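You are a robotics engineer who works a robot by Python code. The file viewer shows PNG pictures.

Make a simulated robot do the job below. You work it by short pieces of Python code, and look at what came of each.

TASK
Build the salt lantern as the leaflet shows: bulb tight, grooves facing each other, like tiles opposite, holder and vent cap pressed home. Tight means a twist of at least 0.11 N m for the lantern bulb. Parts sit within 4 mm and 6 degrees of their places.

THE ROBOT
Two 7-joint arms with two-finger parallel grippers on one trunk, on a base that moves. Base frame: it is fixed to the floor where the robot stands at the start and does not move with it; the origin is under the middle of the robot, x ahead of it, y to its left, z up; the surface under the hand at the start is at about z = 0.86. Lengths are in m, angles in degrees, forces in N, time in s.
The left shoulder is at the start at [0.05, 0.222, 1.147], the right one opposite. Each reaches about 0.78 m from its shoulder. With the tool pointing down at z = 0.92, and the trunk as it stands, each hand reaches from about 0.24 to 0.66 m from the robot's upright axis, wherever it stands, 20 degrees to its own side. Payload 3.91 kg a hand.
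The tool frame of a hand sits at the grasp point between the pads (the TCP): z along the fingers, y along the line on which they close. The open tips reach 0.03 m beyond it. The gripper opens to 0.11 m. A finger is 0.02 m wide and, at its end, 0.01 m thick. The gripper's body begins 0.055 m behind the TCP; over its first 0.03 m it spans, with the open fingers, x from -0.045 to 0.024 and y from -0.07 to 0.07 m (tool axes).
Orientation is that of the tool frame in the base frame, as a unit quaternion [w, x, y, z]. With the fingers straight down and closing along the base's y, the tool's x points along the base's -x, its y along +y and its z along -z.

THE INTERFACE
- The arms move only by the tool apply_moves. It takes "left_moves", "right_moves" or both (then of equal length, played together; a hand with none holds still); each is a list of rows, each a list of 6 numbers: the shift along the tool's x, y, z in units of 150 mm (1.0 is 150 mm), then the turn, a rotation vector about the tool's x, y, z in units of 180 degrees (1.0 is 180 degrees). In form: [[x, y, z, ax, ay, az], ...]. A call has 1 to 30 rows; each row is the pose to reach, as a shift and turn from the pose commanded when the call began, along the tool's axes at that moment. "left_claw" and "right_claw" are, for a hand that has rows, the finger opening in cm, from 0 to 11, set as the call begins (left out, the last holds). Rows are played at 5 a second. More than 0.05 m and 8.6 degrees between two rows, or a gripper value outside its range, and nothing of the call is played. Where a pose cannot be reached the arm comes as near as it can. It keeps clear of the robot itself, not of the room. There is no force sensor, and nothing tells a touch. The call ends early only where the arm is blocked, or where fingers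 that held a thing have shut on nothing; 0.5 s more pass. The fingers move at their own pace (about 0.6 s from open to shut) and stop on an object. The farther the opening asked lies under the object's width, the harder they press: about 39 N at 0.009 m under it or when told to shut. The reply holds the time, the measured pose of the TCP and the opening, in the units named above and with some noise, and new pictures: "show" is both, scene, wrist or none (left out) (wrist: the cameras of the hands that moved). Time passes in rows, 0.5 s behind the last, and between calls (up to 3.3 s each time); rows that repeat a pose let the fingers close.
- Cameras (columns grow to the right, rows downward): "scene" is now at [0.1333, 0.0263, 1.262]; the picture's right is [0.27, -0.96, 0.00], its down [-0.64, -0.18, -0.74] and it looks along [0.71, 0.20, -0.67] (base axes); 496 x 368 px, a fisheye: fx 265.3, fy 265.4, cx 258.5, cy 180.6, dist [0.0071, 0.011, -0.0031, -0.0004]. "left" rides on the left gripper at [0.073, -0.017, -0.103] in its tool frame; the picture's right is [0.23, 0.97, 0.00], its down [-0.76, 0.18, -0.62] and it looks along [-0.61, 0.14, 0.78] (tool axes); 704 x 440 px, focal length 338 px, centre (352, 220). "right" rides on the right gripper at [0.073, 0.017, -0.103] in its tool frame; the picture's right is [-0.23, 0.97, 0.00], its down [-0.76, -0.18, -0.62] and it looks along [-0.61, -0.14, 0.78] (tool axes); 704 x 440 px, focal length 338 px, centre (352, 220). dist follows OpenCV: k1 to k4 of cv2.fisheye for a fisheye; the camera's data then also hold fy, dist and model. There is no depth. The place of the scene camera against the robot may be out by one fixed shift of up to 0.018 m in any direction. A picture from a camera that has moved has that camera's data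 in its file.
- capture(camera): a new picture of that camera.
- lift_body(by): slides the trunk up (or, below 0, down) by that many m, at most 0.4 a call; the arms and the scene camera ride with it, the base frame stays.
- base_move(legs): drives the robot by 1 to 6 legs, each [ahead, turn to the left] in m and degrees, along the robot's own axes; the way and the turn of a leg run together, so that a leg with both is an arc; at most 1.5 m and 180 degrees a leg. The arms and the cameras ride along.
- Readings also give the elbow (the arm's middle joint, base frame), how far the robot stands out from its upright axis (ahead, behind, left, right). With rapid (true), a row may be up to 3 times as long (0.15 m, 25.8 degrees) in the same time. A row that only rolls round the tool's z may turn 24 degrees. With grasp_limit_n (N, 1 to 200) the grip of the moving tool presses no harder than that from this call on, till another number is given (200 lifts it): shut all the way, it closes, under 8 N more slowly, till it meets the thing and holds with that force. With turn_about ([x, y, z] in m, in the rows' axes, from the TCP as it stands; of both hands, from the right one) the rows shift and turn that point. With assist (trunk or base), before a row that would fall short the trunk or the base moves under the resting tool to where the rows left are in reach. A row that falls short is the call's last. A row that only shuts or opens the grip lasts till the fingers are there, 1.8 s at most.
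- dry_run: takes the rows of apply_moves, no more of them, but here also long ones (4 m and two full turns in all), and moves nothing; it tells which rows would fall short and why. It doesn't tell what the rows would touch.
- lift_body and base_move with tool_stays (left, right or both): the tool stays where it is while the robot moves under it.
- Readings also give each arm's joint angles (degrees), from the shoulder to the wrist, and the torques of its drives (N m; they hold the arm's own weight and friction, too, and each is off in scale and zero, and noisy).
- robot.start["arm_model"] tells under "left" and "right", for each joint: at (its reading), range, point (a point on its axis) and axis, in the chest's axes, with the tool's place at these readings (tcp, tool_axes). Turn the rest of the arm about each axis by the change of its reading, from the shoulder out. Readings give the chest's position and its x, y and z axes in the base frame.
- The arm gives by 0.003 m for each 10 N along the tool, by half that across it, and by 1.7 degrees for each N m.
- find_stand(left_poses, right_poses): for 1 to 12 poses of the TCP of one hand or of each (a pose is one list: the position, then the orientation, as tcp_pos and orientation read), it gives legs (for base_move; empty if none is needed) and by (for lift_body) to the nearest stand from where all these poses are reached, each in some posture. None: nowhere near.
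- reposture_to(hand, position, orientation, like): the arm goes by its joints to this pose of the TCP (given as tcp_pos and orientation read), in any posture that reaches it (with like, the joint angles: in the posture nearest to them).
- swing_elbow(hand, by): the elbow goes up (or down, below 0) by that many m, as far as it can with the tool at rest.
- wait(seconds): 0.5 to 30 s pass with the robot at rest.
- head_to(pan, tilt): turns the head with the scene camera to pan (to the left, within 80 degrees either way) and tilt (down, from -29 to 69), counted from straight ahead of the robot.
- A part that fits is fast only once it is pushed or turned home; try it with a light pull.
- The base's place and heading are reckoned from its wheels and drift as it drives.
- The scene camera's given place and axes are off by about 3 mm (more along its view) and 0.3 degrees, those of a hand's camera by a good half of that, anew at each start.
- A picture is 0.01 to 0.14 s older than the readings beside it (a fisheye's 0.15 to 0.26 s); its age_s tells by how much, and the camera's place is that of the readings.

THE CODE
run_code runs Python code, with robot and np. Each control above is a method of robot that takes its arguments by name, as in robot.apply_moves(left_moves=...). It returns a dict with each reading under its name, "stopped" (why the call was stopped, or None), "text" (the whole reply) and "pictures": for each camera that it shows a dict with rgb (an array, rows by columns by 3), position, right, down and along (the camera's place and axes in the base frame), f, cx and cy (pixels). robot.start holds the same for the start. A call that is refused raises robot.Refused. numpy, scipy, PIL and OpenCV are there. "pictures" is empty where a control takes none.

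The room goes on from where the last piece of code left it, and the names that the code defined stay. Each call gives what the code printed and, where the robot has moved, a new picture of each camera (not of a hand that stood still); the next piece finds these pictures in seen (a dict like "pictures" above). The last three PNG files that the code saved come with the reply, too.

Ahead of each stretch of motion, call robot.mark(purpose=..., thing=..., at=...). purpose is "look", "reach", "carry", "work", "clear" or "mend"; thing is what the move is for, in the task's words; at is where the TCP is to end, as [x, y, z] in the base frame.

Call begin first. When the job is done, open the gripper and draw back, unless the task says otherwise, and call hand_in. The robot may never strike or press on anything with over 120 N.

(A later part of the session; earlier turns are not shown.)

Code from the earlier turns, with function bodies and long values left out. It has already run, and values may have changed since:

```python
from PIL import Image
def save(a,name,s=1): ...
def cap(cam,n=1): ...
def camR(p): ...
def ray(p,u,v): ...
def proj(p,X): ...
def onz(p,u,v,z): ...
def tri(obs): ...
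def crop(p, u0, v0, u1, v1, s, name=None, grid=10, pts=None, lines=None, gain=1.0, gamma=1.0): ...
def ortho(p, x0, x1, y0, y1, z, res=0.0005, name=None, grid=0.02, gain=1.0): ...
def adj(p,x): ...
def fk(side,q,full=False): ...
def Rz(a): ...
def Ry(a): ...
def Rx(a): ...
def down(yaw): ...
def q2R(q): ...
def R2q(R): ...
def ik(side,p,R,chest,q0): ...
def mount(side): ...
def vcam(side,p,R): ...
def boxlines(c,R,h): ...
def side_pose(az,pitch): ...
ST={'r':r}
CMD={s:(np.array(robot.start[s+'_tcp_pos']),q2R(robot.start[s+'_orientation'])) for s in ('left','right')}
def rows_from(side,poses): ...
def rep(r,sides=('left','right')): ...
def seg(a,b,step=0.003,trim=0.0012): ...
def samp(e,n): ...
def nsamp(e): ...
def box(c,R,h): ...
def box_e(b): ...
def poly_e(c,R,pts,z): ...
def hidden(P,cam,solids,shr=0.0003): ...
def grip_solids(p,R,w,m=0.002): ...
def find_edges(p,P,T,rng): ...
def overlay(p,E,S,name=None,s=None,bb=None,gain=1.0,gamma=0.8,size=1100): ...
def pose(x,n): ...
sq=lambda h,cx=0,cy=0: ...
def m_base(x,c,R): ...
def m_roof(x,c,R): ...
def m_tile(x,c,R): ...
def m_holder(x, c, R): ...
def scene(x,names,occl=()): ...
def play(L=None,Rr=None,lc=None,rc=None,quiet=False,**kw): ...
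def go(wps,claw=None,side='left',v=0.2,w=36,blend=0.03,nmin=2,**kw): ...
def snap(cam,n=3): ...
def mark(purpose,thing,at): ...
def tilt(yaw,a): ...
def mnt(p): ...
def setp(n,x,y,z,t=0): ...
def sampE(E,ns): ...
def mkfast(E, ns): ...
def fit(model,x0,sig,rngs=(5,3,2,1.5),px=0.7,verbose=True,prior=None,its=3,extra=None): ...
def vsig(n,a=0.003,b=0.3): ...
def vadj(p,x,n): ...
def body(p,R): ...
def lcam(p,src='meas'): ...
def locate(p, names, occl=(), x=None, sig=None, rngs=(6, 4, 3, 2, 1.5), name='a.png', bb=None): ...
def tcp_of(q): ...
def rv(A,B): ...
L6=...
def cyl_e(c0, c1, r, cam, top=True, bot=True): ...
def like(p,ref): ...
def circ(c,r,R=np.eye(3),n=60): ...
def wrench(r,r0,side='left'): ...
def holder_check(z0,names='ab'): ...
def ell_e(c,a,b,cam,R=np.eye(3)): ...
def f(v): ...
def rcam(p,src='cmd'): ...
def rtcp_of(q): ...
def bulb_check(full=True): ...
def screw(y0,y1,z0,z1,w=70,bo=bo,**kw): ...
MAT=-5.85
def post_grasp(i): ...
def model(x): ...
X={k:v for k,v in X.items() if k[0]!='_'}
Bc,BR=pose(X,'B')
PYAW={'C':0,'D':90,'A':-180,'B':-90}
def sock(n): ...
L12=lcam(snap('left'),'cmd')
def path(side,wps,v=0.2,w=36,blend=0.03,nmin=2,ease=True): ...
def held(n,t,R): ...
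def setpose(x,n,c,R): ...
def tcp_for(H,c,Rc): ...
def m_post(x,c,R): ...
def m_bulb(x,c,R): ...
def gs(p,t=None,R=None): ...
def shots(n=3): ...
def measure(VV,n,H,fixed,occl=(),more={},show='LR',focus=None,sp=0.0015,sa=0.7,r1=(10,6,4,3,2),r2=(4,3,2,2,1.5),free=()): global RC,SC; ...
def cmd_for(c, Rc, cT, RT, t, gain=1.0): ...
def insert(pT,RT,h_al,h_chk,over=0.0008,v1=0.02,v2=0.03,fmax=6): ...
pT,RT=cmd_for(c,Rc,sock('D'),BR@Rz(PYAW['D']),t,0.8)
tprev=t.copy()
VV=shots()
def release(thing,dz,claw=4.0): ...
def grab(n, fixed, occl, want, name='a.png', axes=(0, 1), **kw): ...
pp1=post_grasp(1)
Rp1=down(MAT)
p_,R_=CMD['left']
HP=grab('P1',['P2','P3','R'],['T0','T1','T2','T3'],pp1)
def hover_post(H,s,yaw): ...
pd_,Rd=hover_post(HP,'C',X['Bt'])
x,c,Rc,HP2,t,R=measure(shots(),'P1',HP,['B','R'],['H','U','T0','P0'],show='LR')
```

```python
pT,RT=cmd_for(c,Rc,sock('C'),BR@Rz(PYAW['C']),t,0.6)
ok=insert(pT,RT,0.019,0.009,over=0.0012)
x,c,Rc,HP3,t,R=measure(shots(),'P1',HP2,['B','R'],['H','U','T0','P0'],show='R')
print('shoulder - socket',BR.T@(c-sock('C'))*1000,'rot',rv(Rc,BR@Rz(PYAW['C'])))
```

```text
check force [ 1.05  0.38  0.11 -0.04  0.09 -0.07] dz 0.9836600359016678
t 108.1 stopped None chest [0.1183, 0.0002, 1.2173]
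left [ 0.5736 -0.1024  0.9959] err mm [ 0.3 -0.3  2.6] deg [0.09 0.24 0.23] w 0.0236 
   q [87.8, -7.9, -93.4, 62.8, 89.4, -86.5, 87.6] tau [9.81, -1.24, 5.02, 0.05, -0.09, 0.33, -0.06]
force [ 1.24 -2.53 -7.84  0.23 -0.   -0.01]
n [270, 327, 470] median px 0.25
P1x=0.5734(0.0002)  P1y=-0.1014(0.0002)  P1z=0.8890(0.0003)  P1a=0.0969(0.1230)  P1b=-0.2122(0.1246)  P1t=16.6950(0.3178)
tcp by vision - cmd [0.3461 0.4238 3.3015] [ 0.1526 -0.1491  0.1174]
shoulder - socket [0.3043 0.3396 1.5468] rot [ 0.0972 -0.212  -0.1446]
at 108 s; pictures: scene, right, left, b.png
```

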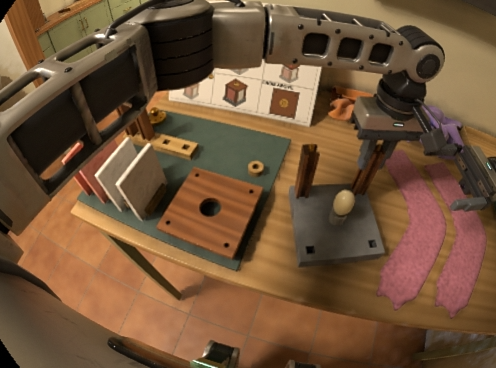

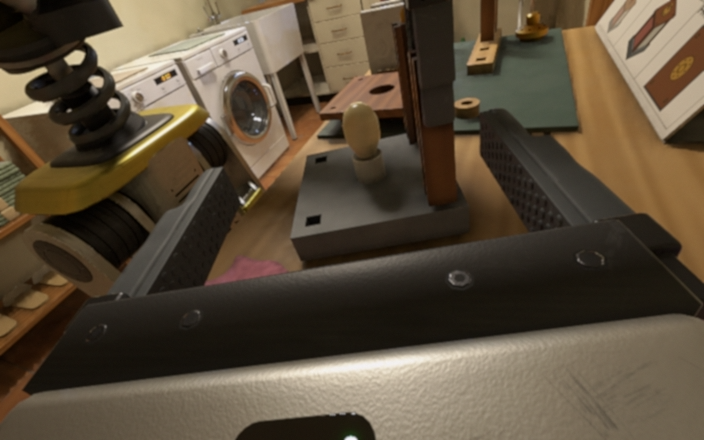

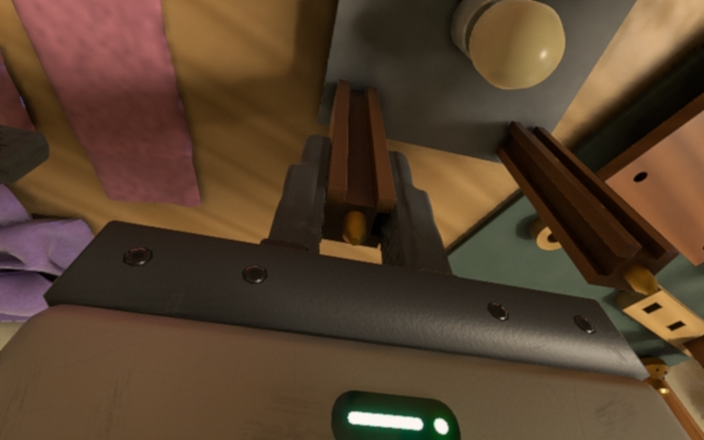

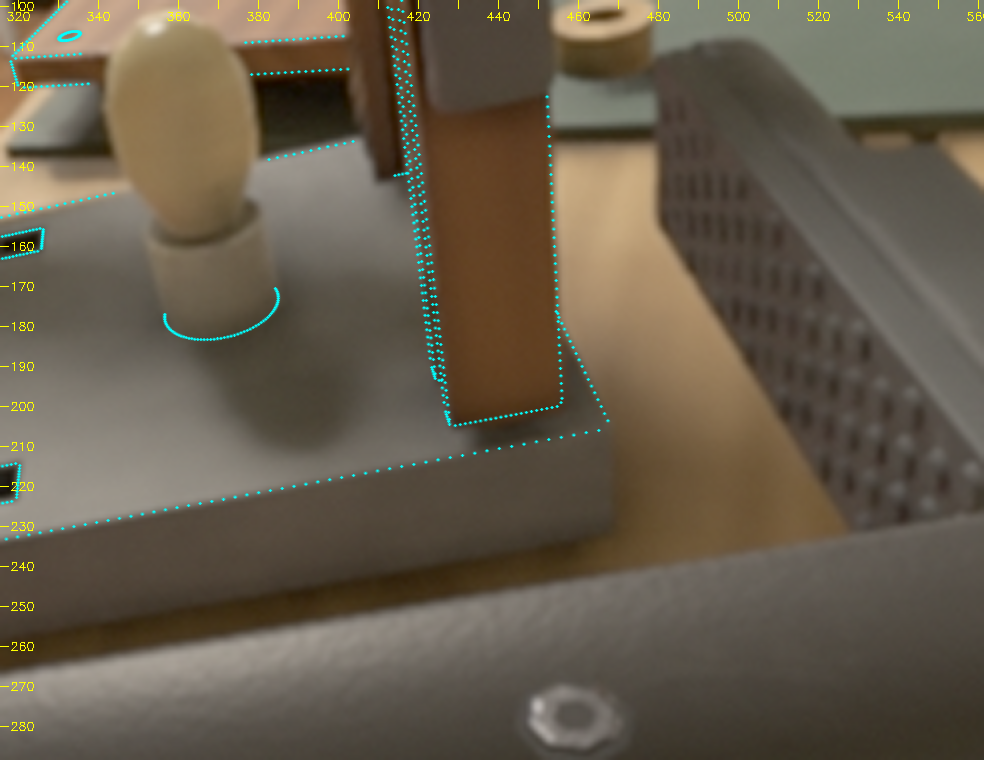

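```python
for n,s_ in (('P0','D'),('P1','C')): setpose(X,n,sock(s_)+[0,0,0.0012],BR@Rz(PYAW[s_]))
release('second post',0.0028)
pp2=post_grasp(2);Rp1=down(MAT);p_,R_=CMD['left']
mark('reach','third post',pp2)
r=go([(p_+[0,0,0.08],R_,0.12),(pp2+[0,0,0.085],Rp1),(pp2,Rp1,0.1)],v=0.22,w=42,blend=0.025)
HP=grab('P2',['P3','R'],['T0','T1','T2','T3'],pp2,name='c.png')
assert 0.021<ST['r']['left_grip_width']<0.026
pd_,Rd=hover_post(HP,'B',X['Bt']-90)
mark('carry','third post',pd_-[0,0,0.021])
r=go([(pp2+[0,0,0.022],Rp1,0.05),(pp2+[0,0,0.058],Rp1,0.1),(np.array([0.59,0.26,1.05]),down(-15)),(np.array([0.455,0.045,1.05]),down(-55)),(np.array([0.437,-0.07,1.045]),down(-70)),(pd_+[0,0,0.02],Rd,0.14),(pd_,Rd,0.06)],v=0.2,w=42,blend=0.03)
x,c,Rc,HP2,t,R=measure(shots(),'P2',HP,['B','R'],['H','U','T0','P0','P1'],show='LR')
print('foot - socket (base axes)',BR.T@(c-Rc[:,2]*x['nL']-sock('B'))*1000,'rot',rv(Rc,BR@Rz(PYAW['B'])),HP2[0])
```

```text
t 113.1 stopped None chest [0.1194, 0.0007, 1.2168]
left [0.6151 0.3878 0.9913] err mm [-2.1 -1.2 -1.7] deg [ 0.11 -0.01 -0.22] w 0.0405 
   q [86.2, 59.2, -91.0, 78.9, 88.8, -85.4, 13.8] tau [9.86, 0.47, 7.73, 0.07, 0.0, 0.05, -0.14]
cam corr mm/deg [-0.7925 -1.5334 -1.6292 -0.1688  0.2939 -0.0421]
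before: tcp by vision - cmd [-0.5708 -0.8415 -1.4033] [ 0.2235 -0.142   0.2156] trim [-0.4883  0.8992 -1.3986]
t 113.7 stopped None chest [0.1193, 0.0007, 1.2168]
left [0.6162 0.3883 0.9908] err mm [-1.1 -1.6 -2.2] deg [ 0.11 -0.01 -0.11] w 0.0234 
   q [86.2, 59.0, -91.0, 78.5, 88.8, -85.4, 13.6] tau [10.19, -0.03, 7.72, 0.31, 0.05, -0.03, -0.08]
cam corr mm/deg [-0.4417 -1.0818 -1.7039 -0.1224 -0.0684  0.2819]
held [0.0001 0.     0.1063]
t 118.8 stopped None chest [0.1193, 0.0007, 1.2167]
left [ 0.4641 -0.1347  1.0163] err mm [2. 1. 1.] deg [0.23 0.12 0.15] w 0.0234 
   q [89.7, -9.6, -91.7, 83.3, 90.1, -88.4, 20.1] tau [10.24, 0.26, 7.84, -0.02, 0.02, 0.0, -0.13]
n [199, 310, 466] median px 0.25
P2x=0.4641(0.0002)  P2y=-0.1340(0.0002)  P2z=0.9094(0.0002)  P2a=0.5852(0.1252)  P2b=0.2687(0.1216)  P2t=-72.1471(0.3125)
tcp by vision - cmd [1.8236 1.6378 0.7704] [ 0.0242 -0.036   0.2547]
foot - socket (base axes) [1.9938 0.927  7.8735] rot [0.5876 0.2635 1.0133] [-0.      0.0001  0.1067]
at 119 s; pictures: scene, right, left, c.png, a.png, b.png
```

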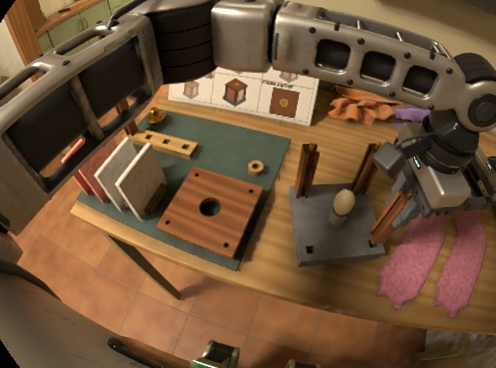

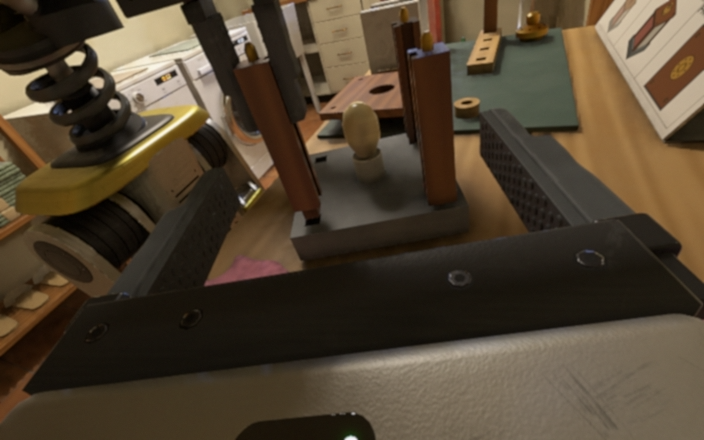

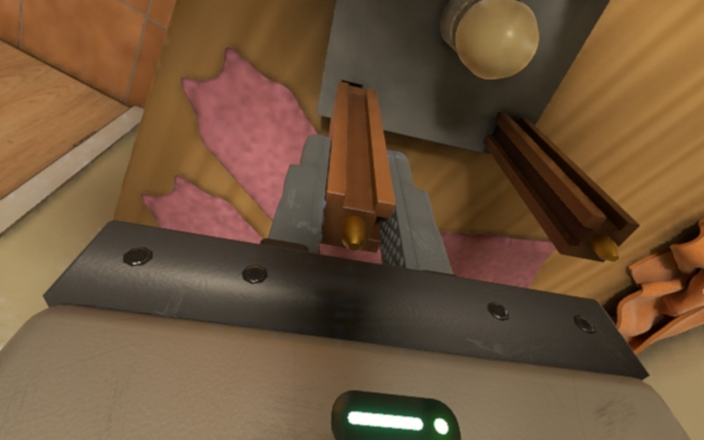

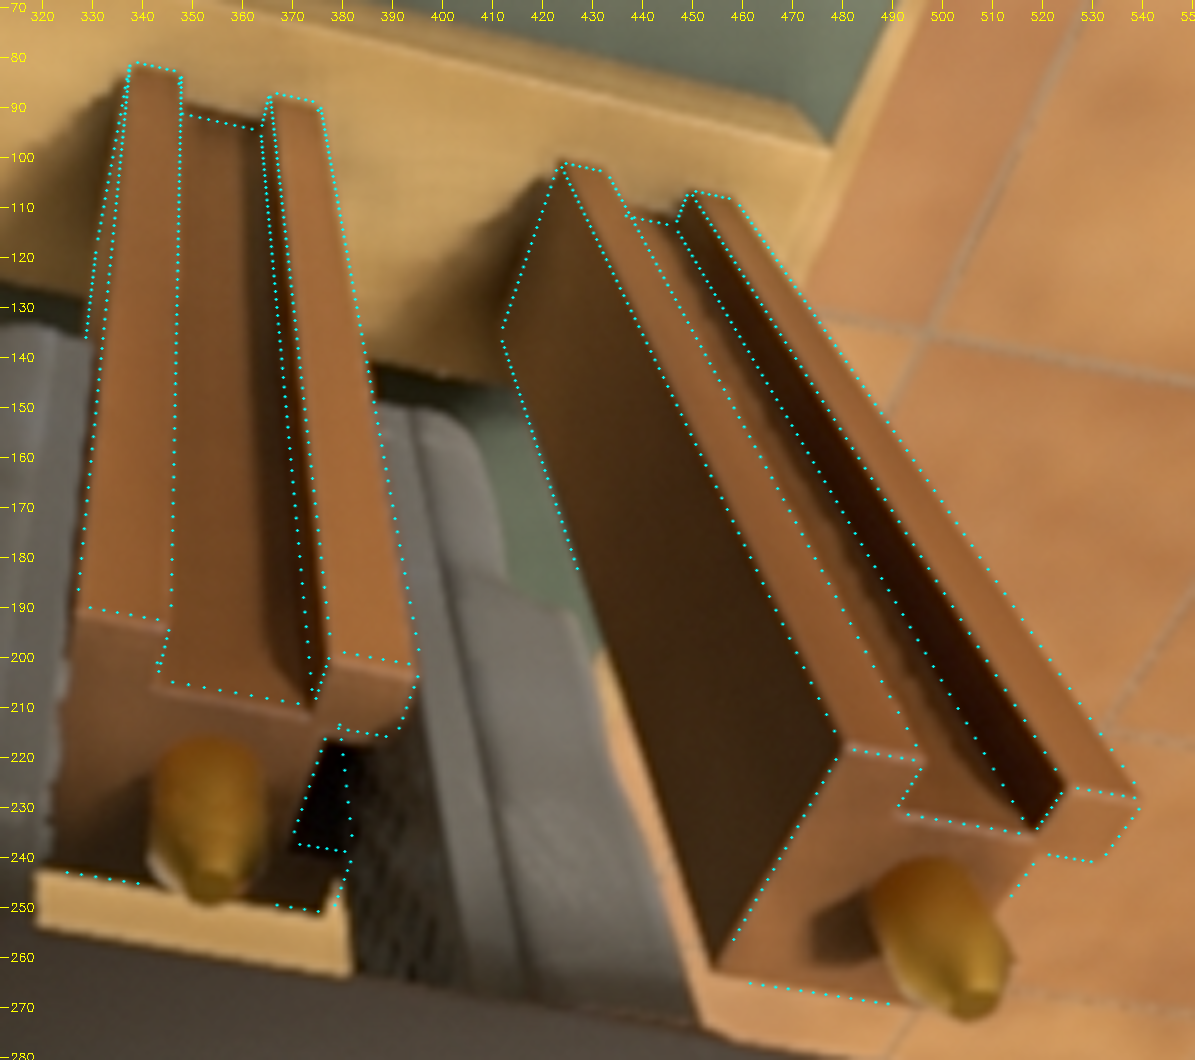

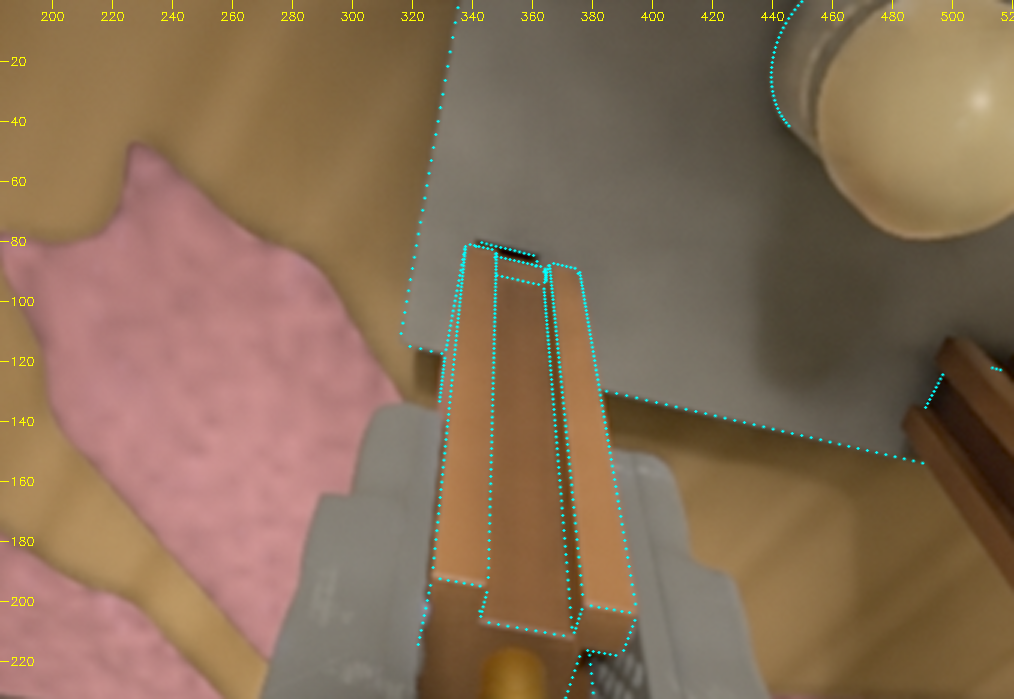

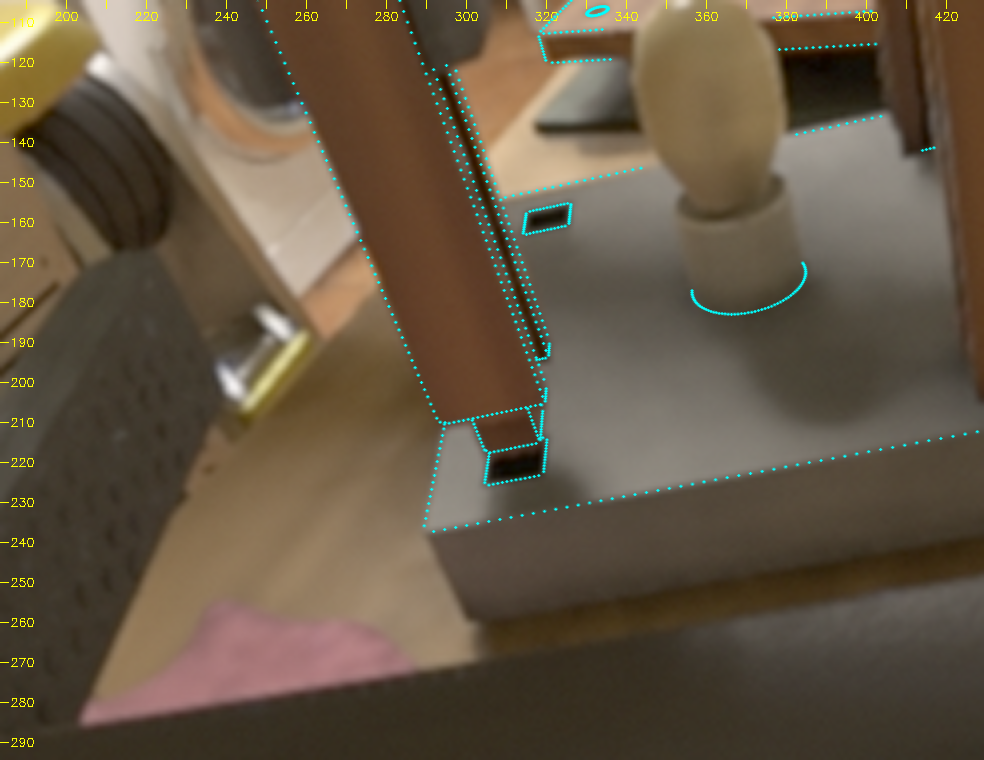

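```python
def place_post(n,s,x,c,Rc,H,t,occl):
    e=BR.T@(c-Rc[:,2]*X['nL']-sock(s))
    if np.abs(e[:2]).max()>0.0007:
        pT,RT=cmd_for(c,Rc,sock(s),BR@Rz(PYAW[s]),t,0.7)
        go([(pT+[0,0,0.0175],RT)],v=0.02,quiet=True)
        x,c,Rc,H,t,R=measure(shots(),n,H,['B','R'],occl,show='LR')
        e=BR.T@(c-Rc[:,2]*X['nL']-sock(s));print('foot - socket',e*1000,'rot',rv(Rc,BR@Rz(PYAW[s])))
        if np.abs(e[:2]).max()>0.0013: return False,x,c,Rc,H,t
    pT,RT=cmd_for(c,Rc,sock(s),BR@Rz(PYAW[s]),t,0.5)
    ok=insert(pT,RT,0.0165,0.009,over=0.001)
    x,c,Rc,H,t,R=measure(shots(),n,H,['B','R'],occl,show='R')
    print('shoulder - socket',BR.T@(c-sock(s))*1000,'rot',rv(Rc,BR@Rz(PYAW[s])))
    return ok,x,c,Rc,H,t
ok,x,c,Rc,HP2,t=place_post('P2','B',x,c,Rc,HP2,t,['H','U','T0','P0','P1'])
```

```text
n [199, 307, 460] median px 0.25
P2x=0.4619(0.0002)  P2y=-0.1355(0.0002)  P2z=0.9047(0.0002)  P2a=0.1031(0.1266)  P2b=0.1841(0.1236)  P2t=-72.9931(0.3105)
tcp by vision - cmd [1.4027 1.7833 0.7292] [-0.0558  0.0266  0.1795]
foot - socket [-0.5788  0.1031  3.2558] rot [0.1034 0.1839 0.1674]
check force [ 2.4   0.55 -2.52 -0.24 -0.03 -0.02] dz 0.3380812195730165
t 122.3 stopped None chest [0.119, 0.0011, 1.2168]
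left [ 0.4621 -0.1359  0.9951] err mm [1.6 0.2 2.4] deg [ 0.26 -0.    0.31] w 0.0234 
   q [87.6, -9.5, -93.5, 83.8, 87.7, -86.4, 19.9] tau [8.67, -1.94, 5.67, 0.07, -0.16, 0.51, -0.06]
force [  1.08  -3.5  -10.04   0.07  -0.02  -0.01]
n [194, 282, 434] median px 0.23
P2x=0.4624(0.0002)  P2y=-0.1350(0.0002)  P2z=0.8890(0.0002)  P2a=0.1424(0.1362)  P2b=-0.1484(0.1319)  P2t=-73.3297(0.3074)
tcp by vision - cmd [0.9719 2.0227 3.2038] [ 0.0651 -0.1398  0.1713]
shoulder - socket [0.0531 0.383  1.5404] rot [ 0.1426 -0.1482 -0.1692]
at 122 s; pictures: scene, right, left, a.png, b.png
```

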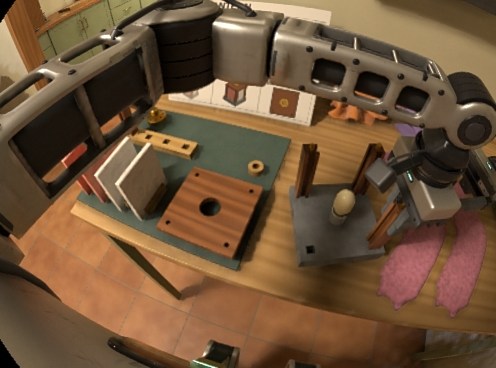

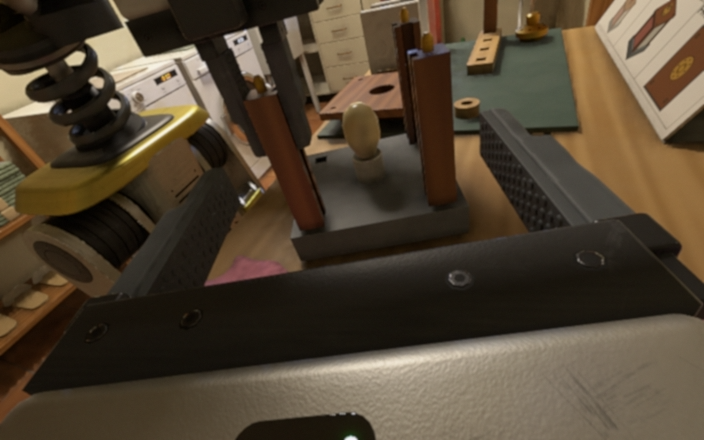

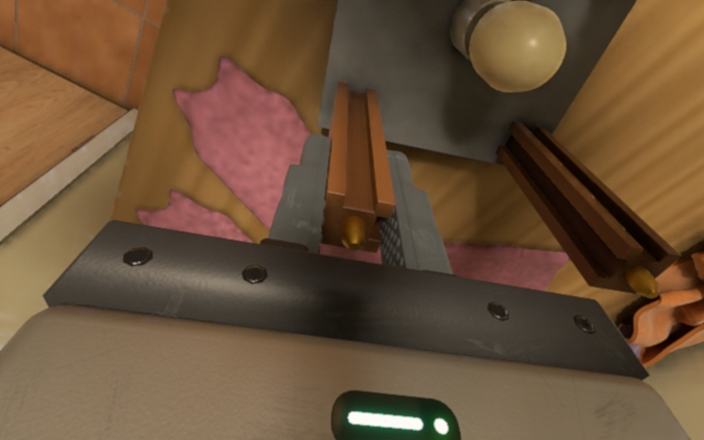

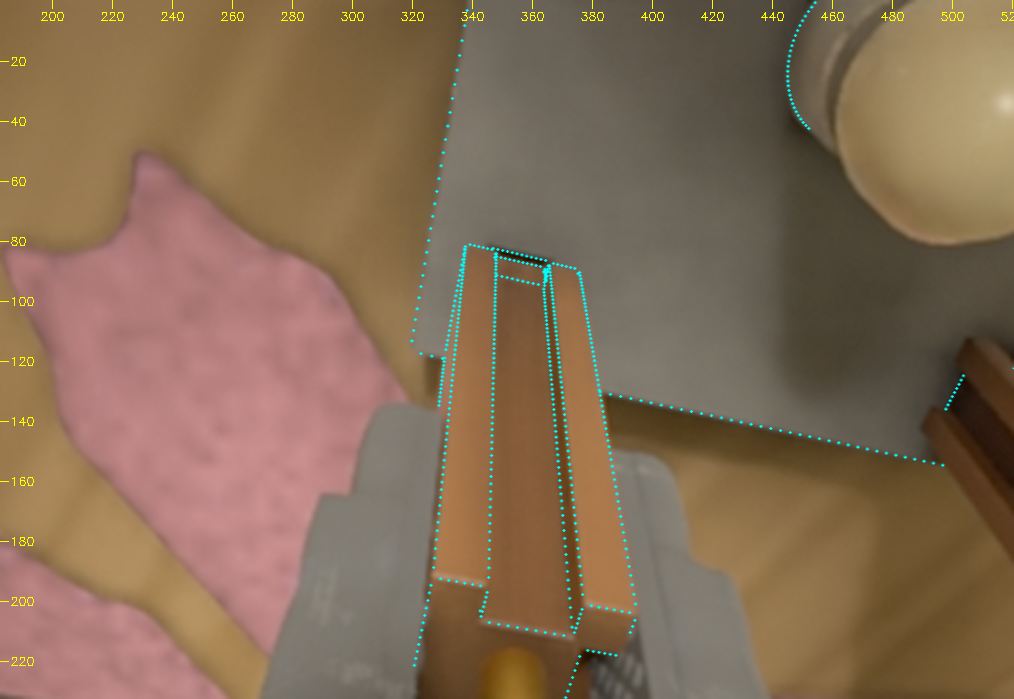

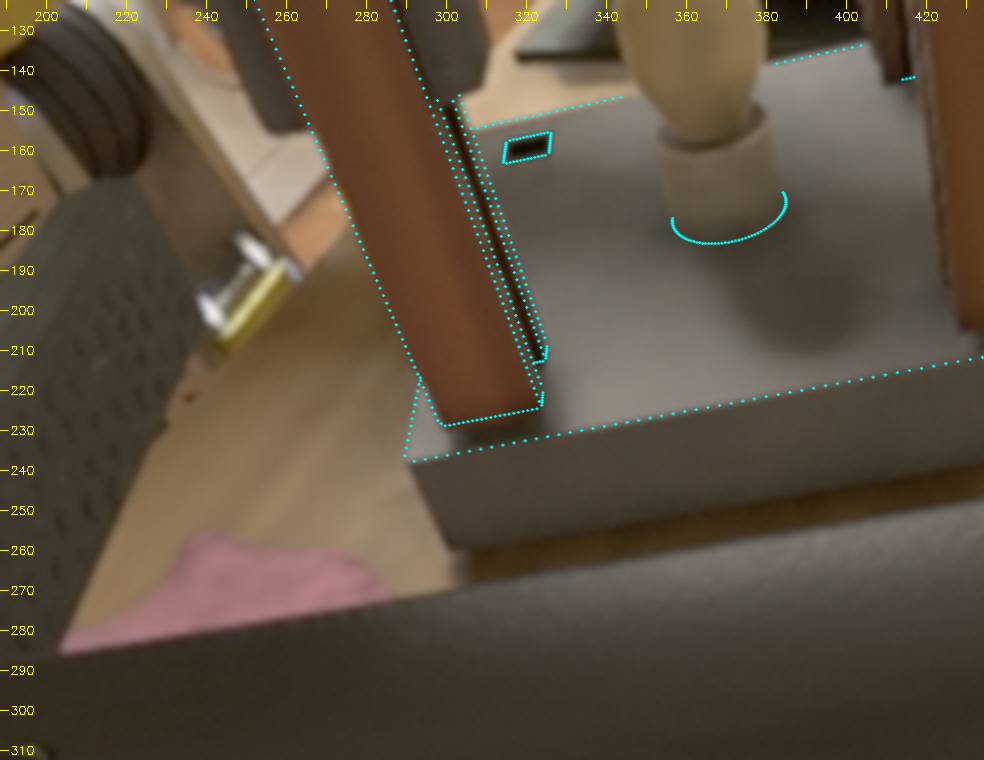

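```python
setpose(X,'P2',sock('B')+[0,0,0.0012],BR@Rz(PYAW['B']))
release('third post',0.0028)
pp3=post_grasp(3);p_,R_=CMD['left']
mark('reach','fourth post',pp3)
r=go([(p_+[0,0,0.08],R_,0.12),(pp3+[0,0,0.085],Rp1),(pp3+[0.0005,0.001,0.001],Rp1,0.1)],v=0.23,w=42,blend=0.025)
Lcap=lcam(snap('left'),'cmd')
HP=grab('P3',['R'],['T0','T1','T2','T3'],pp3,name='c.png')
assert 0.021<ST['r']['left_grip_width']<0.026
pd_,Rd=hover_post(HP,'A',X['Bt']-180);pd_-=[0.0005,0.001,0];p_=CMD['left'][0]
mark('carry','fourth post',pd_-[0,0,0.021])
r=go([(p_+[0,0,0.022],Rp1,0.05),(p_+[0,0,0.058],Rp1,0.1),(np.array([0.59,0.26,1.05]),down(-65)),(pd_+[0,0,0.025],Rd),(pd_,Rd,0.06)],v=0.2,w=42,blend=0.03)
x,c,Rc,HP2,t,R=measure(shots(),'P3',HP,['B','R'],['H','U','T0','P0','P1','P2'],show='LR')
print('foot - socket (base axes)',BR.T@(c-Rc[:,2]*x['nL']-sock('A'))*1000,'rot',rv(Rc,BR@Rz(PYAW['A'])),HP2[0])
```

```text
t 128.2 stopped None chest [0.1183, 0.0005, 1.2149]
left [0.6251 0.4445 0.9915] err mm [ 1.7 -0.  -2.5] deg [-0.01 -0.23 -0.11] w 0.0404 
   q [85.1, 59.5, -88.7, 67.9, 88.8, -86.2, 2.6] tau [10.17, 1.55, 7.24, 0.55, 0.03, 0.04, 0.01]
cam corr mm/deg [ 1.5082 -1.228  -1.5997 -0.2986  0.2918 -0.158 ]
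before: tcp by vision - cmd [ 1.9673 -0.5238 -1.2035] [ 0.1668 -0.2802  0.3047] trim [ 2.4088 -0.7117 -0.2169]
t 128.7 stopped None chest [0.1183, 0.0006, 1.2149]
left [0.6227 0.4444 0.9933] err mm [ 1.8  0.3 -0.7] deg [-0.01 -0.23 -0.11] w 0.0234 
   q [85.1, 60.1, -88.6, 69.2, 88.7, -86.2, 3.1] tau [10.14, 1.36, 7.53, 0.19, 0.11, -0.06, -0.07]
cam corr mm/deg [ 1.4344 -1.7018 -1.8057 -0.4555  0.2783  0.0862]
held [ 0.001  -0.0003  0.1079]
t 134.4 stopped None chest [0.1188, -0.0001, 1.2193]
left [ 0.4276 -0.0257  1.0168] err mm [ 0.4  0.7 -0.1] deg [ 0.02 -0.11  0.3 ] w 0.0234 
   q [87.0, 11.3, -89.8, 112.8, 87.0, -90.8, -61.4] tau [9.57, 0.44, 7.85, 0.78, 0.0, 0.02, -0.06]
n [226, 343, 301] median px 0.27
P3x=0.4296(0.0002)  P3y=-0.0241(0.0002)  P3z=0.9082(0.0002)  P3a=0.6475(0.1197)  P3b=-0.4633(0.1227)  P3t=-163.0307(0.2751)
tcp by vision - cmd [ 1.3036  1.3875 -0.029 ] [0.0679 0.0184 0.2387]
foot - socket (base axes) [0.9147 0.3601 6.6913] rot [ 0.647  -0.464   0.1298] [ 0.0012 -0.0004  0.1087]
at 134 s; pictures: scene, left, c.png, a.png, b.png
```

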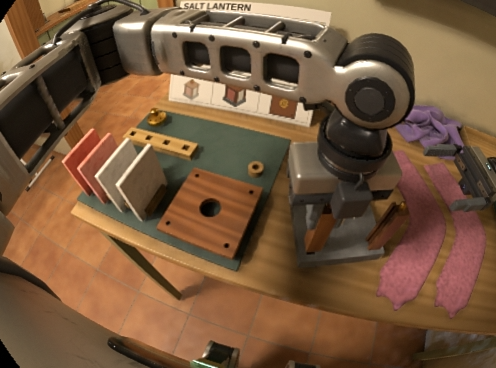

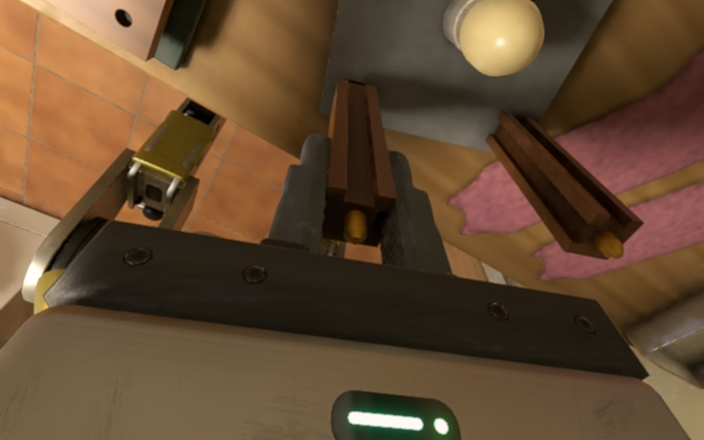

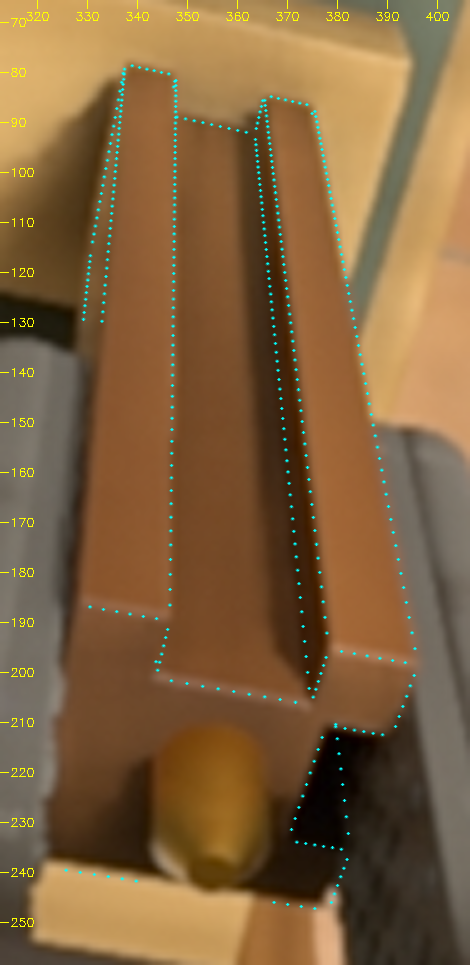

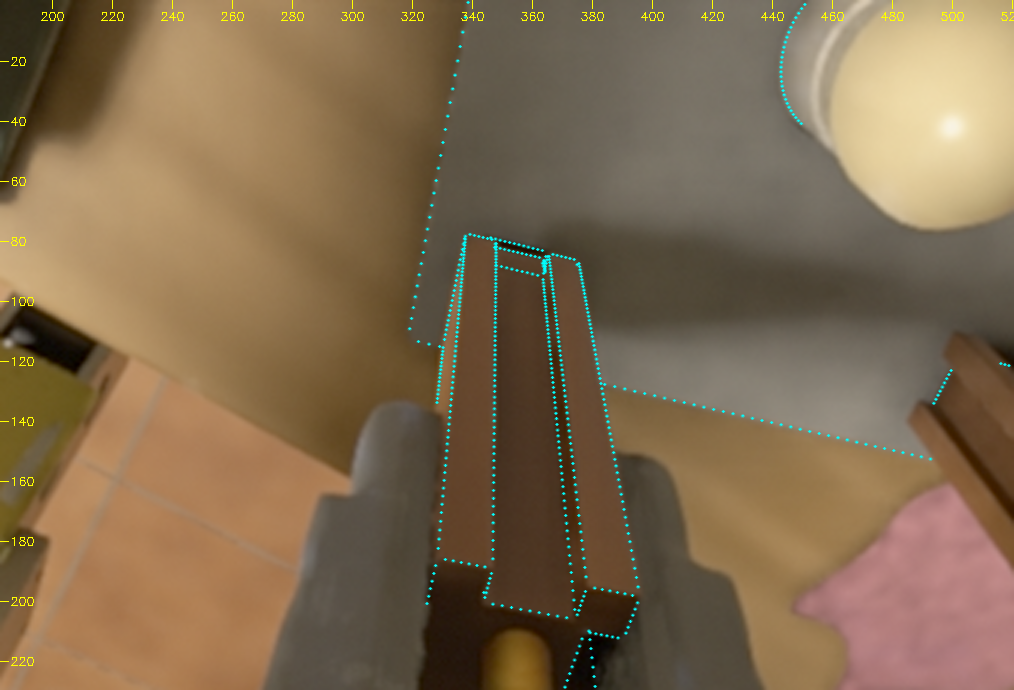

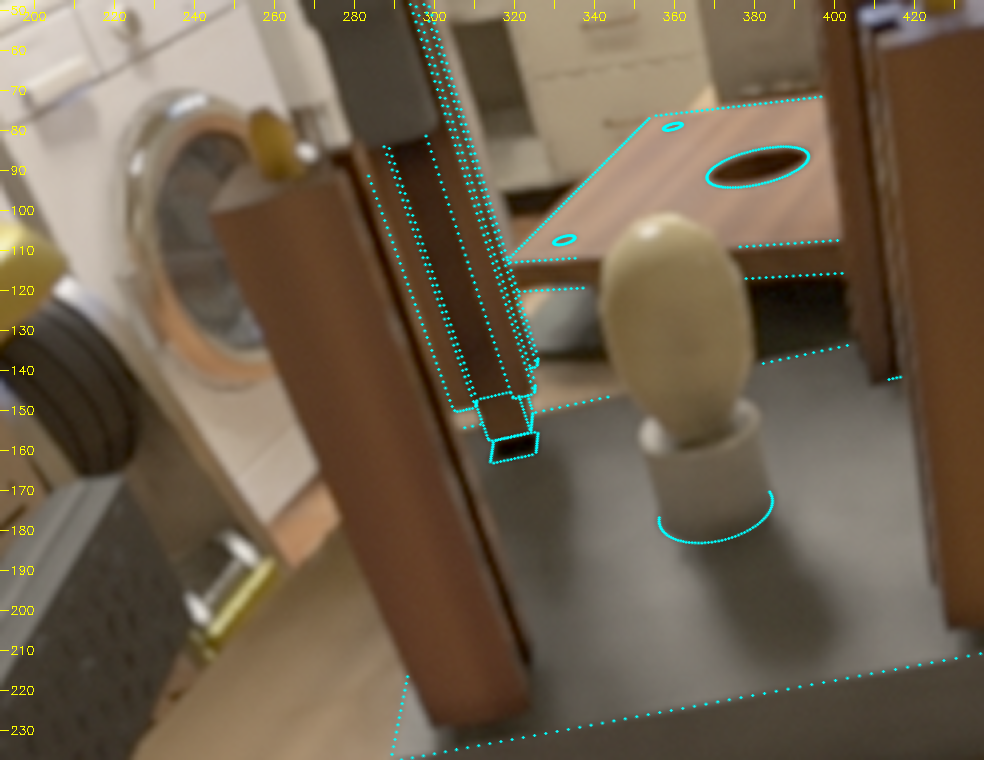

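```python
pT,RT=cmd_for(c,Rc,sock('A')+BR@[0.0002,0.0002,0],BR@Rz(PYAW['A']),t,0.6)
ok=insert(pT,RT,0.018,0.009,over=0.001)
VV=shots()
x,c,Rc,HP3,t,R=measure(VV,'P3',HP2,['B','R'],['H','U','T0','P0','P1','P2'],show='R')
print('shoulder - socket',BR.T@(c-sock('A'))*1000,'rot',rv(Rc,BR@Rz(PYAW['A'])))
crop(L6,330,180,480,320,6,'a.png',gamma=0.7);crop(L12,0,0,230,170,5,'c.png',gamma=0.7)
```

```text
check force [ 0.33 -2.56  0.33  0.13  0.03 -0.03] dz 0.07922582097630304
t 136.9 stopped None chest [0.1185, 0.0001, 1.2193]
left [ 0.4283 -0.026   0.997 ] err mm [ 1.1 -0.1  1.8] deg [ 0.11  0.03 -0.08] w 0.0234 
   q [84.9, 11.6, -91.7, 112.2, 84.6, -89.0, -62.6] tau [8.7, -0.67, 6.67, 0.54, -0.28, 0.33, -0.02]
force [ 0.2  -2.48 -5.24  0.11 -0.17  0.03]
n [223, 317, 284] median px 0.28
P3x=0.4295(0.0002)  P3y=-0.0244(0.0001)  P3z=0.8887(0.0003)  P3a=0.1909(0.1214)  P3b=-0.1381(0.1373)  P3t=-163.6142(0.2863)
tcp by vision - cmd [1.6892 1.2489 1.9242] [ 0.0948  0.0046 -0.1105]
shoulder - socket [ 0.6298 -0.0392  1.2461] rot [ 0.1915 -0.1373 -0.4537]
at 137 s; pictures: scene, left, b.png, a.png, c.png
```

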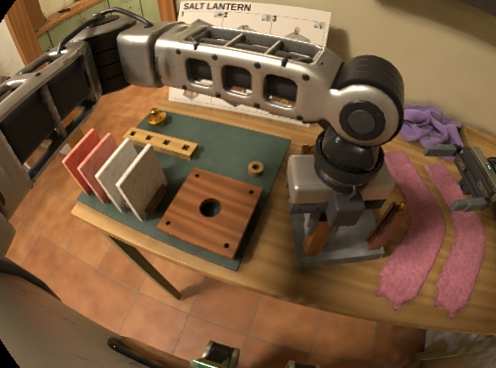

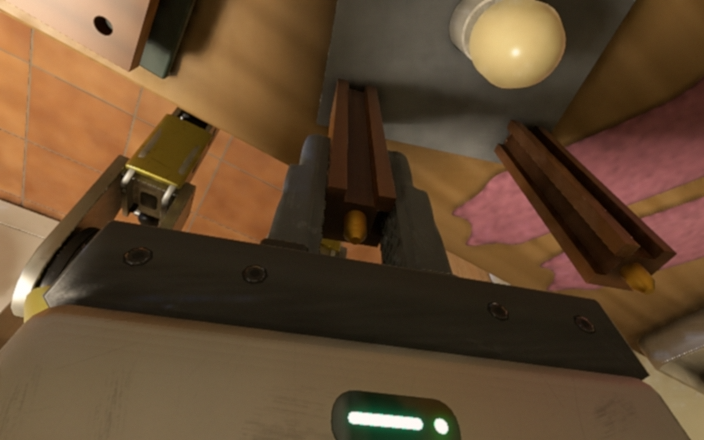

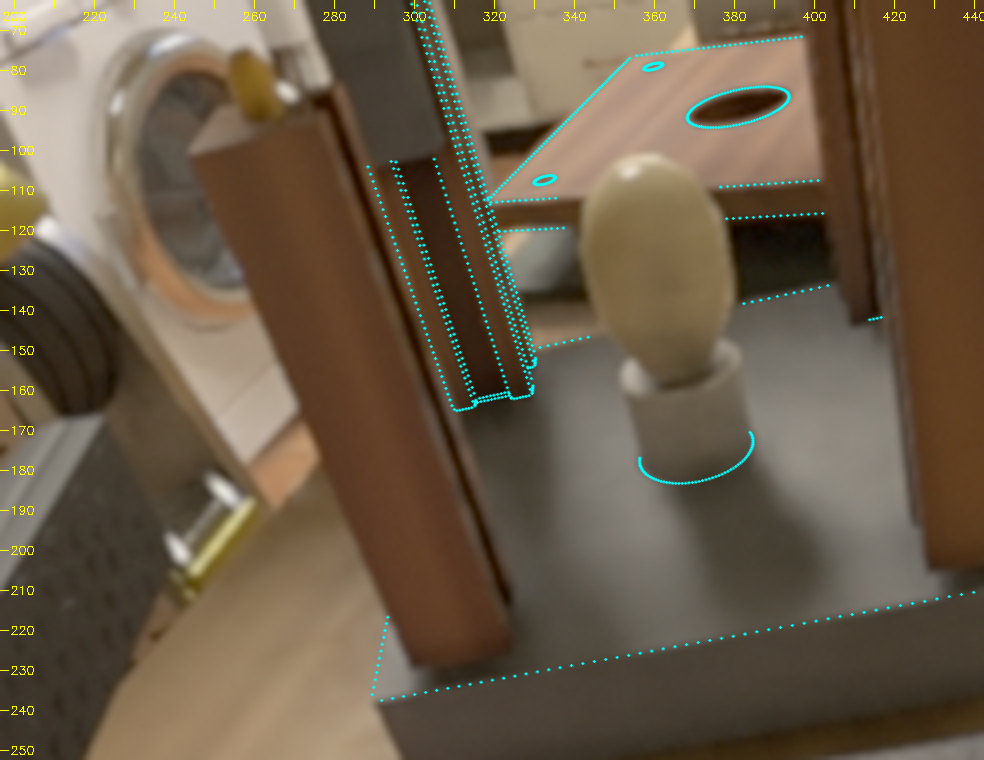

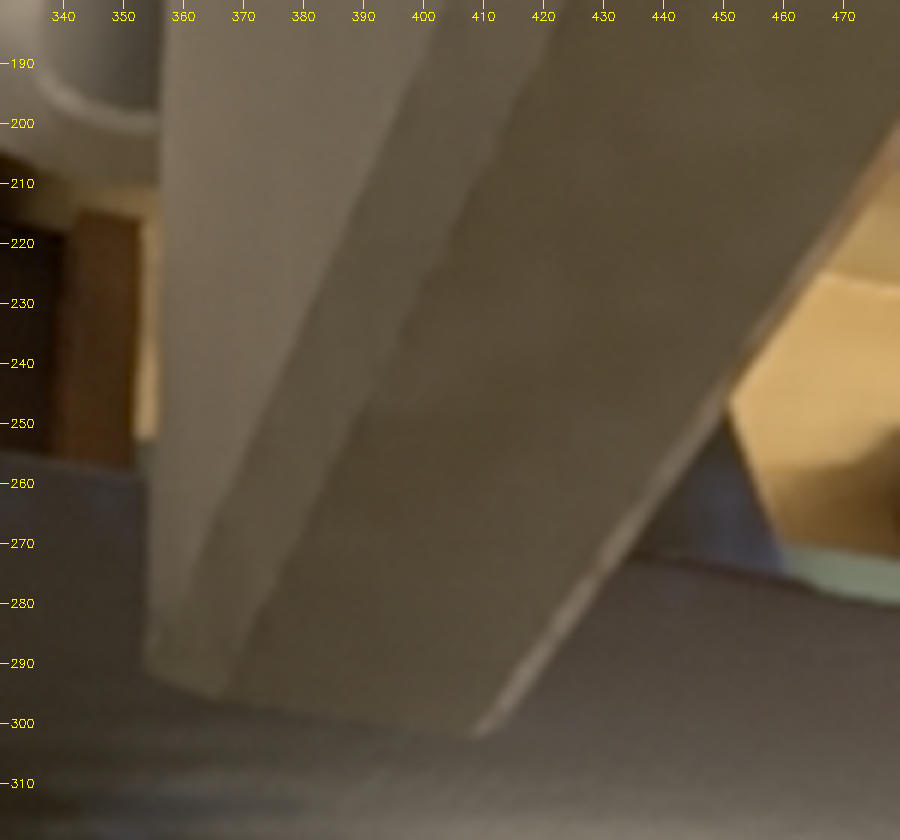

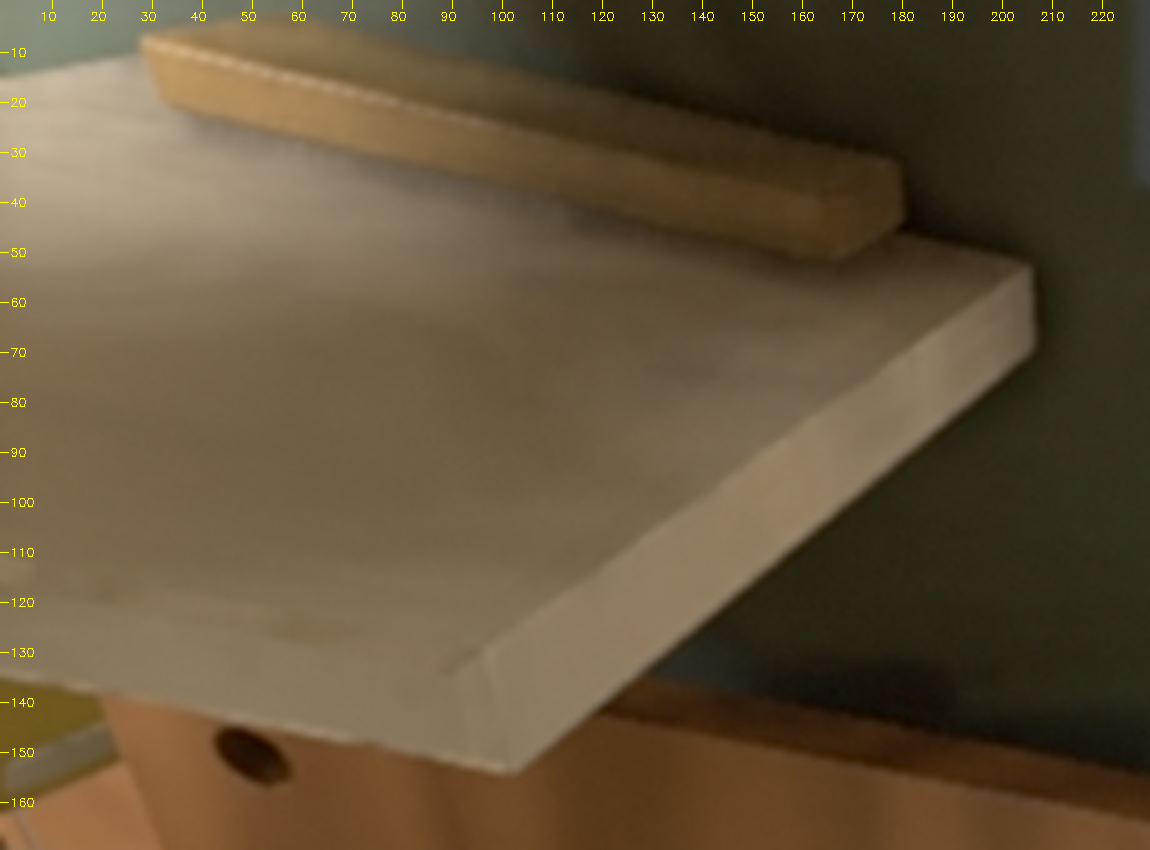

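```python
setpose(X,'P3',sock('A')+[0,0,0.0012],BR@Rz(PYAW['A']))
release('fourth post',0.002)
def tile_grasp(i): return pose(X,'T%d'%i)[0]*[1,1,0]+[0,0,0.986]
pt=tile_grasp(0);Rt=down(MAT-180);p_,R_=CMD['left']
mark('reach','first white tile',pt)
r=go([(p_+[0,0,0.078],R_,0.12),(pt+[0,0,0.06],Rt),(pt-[0.0005,0.0005,-0.0005],Rt,0.1)],v=0.22,w=42,blend=0.025)
VV=shots(4)
PN=['P0','P1','P2','P3'];PS=dict(zip(PN,'DCBA'))
def survey(VV,names,fixed,occl,show='RS',more={},cams='RS'):
    G={k:gs(p) for k,p in VV.items()}
    def model(x):
        E,S=scene(x,names+fixed,occl);return [(vadj(VV[k],x,k),E,S+G[k]) for k in cams]
    sg=dict(more)
    for k in cams: sg.update(vsig(k,0.001 if k!='L' else 0.0015,0.1 if k!='L' else 0.2))
    for n in names: sg.update({n+'x':0.0004,n+'y':0.0004,n+'z':0.0006,n+'a':0.5,n+'b':0.5,n+'t':1})
    x=fit(model,X,sg,rngs=(4,3,2,2,1.5),verbose=bool(more))
    for (q,E,S),k,nm in zip(model(x),cams,'abc'):
        if k in show: overlay(q,E,S,nm+'.png',bb={'R':[220,0,490,250],'S':[280,125,425,275],'L':None}[k],size=900,gamma=0.65)
    for n in names:
        c,R=pose(x,n)
        if n[0]=='P': print(n,PS[n],'foot',(BR.T@(c-sock(PS[n]))*1000).round(1),'top',(BR.T@(c+R[:,2]*X['pH']-sock(PS[n]))*1000).round(1),'rot',rv(R,BR@Rz(PYAW[PS[n]])).round(1))
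        else: print(n,(BR.T@(c-Bc)*1000).round(1),rv(R,BR).round(1))
    return x
x=survey(VV,PN,['B','R'],['H','U','T0'])
```

```text
t 141.0 stopped None chest [0.1187, 0.0, 1.2195]
left [0.4663 0.2947 0.9867] err mm [ 4.  -0.   0.2] deg [0.23 0.1  0.12] w 0.0406 
   q [75.3, 74.2, -82.6, 124.5, 82.9, -86.8, -135.5] tau [6.65, 2.8, 7.16, 0.89, 0.02, 0.05, -0.03]
P0 D foot [0.1 0.1 1.1] top [  0.4   0.3 119.6] rot [-0.1  0.1  0. ]
P1 C foot [0.2 0.3 1.2] top [ -0.    0.7 119.7] rot [-0.1 -0.2  0.7]
P2 B foot [0.1 0.  1.3] top [  0.1  -0.3 119.8] rot [0.1 0.1 0.8]
P3 A foot [ 0.  -0.1  0.9] top [  0.1  -0.3 119.4] rot [0.1 0.1 0.4]
at 141 s; pictures: scene, left, a.png, b.png
```

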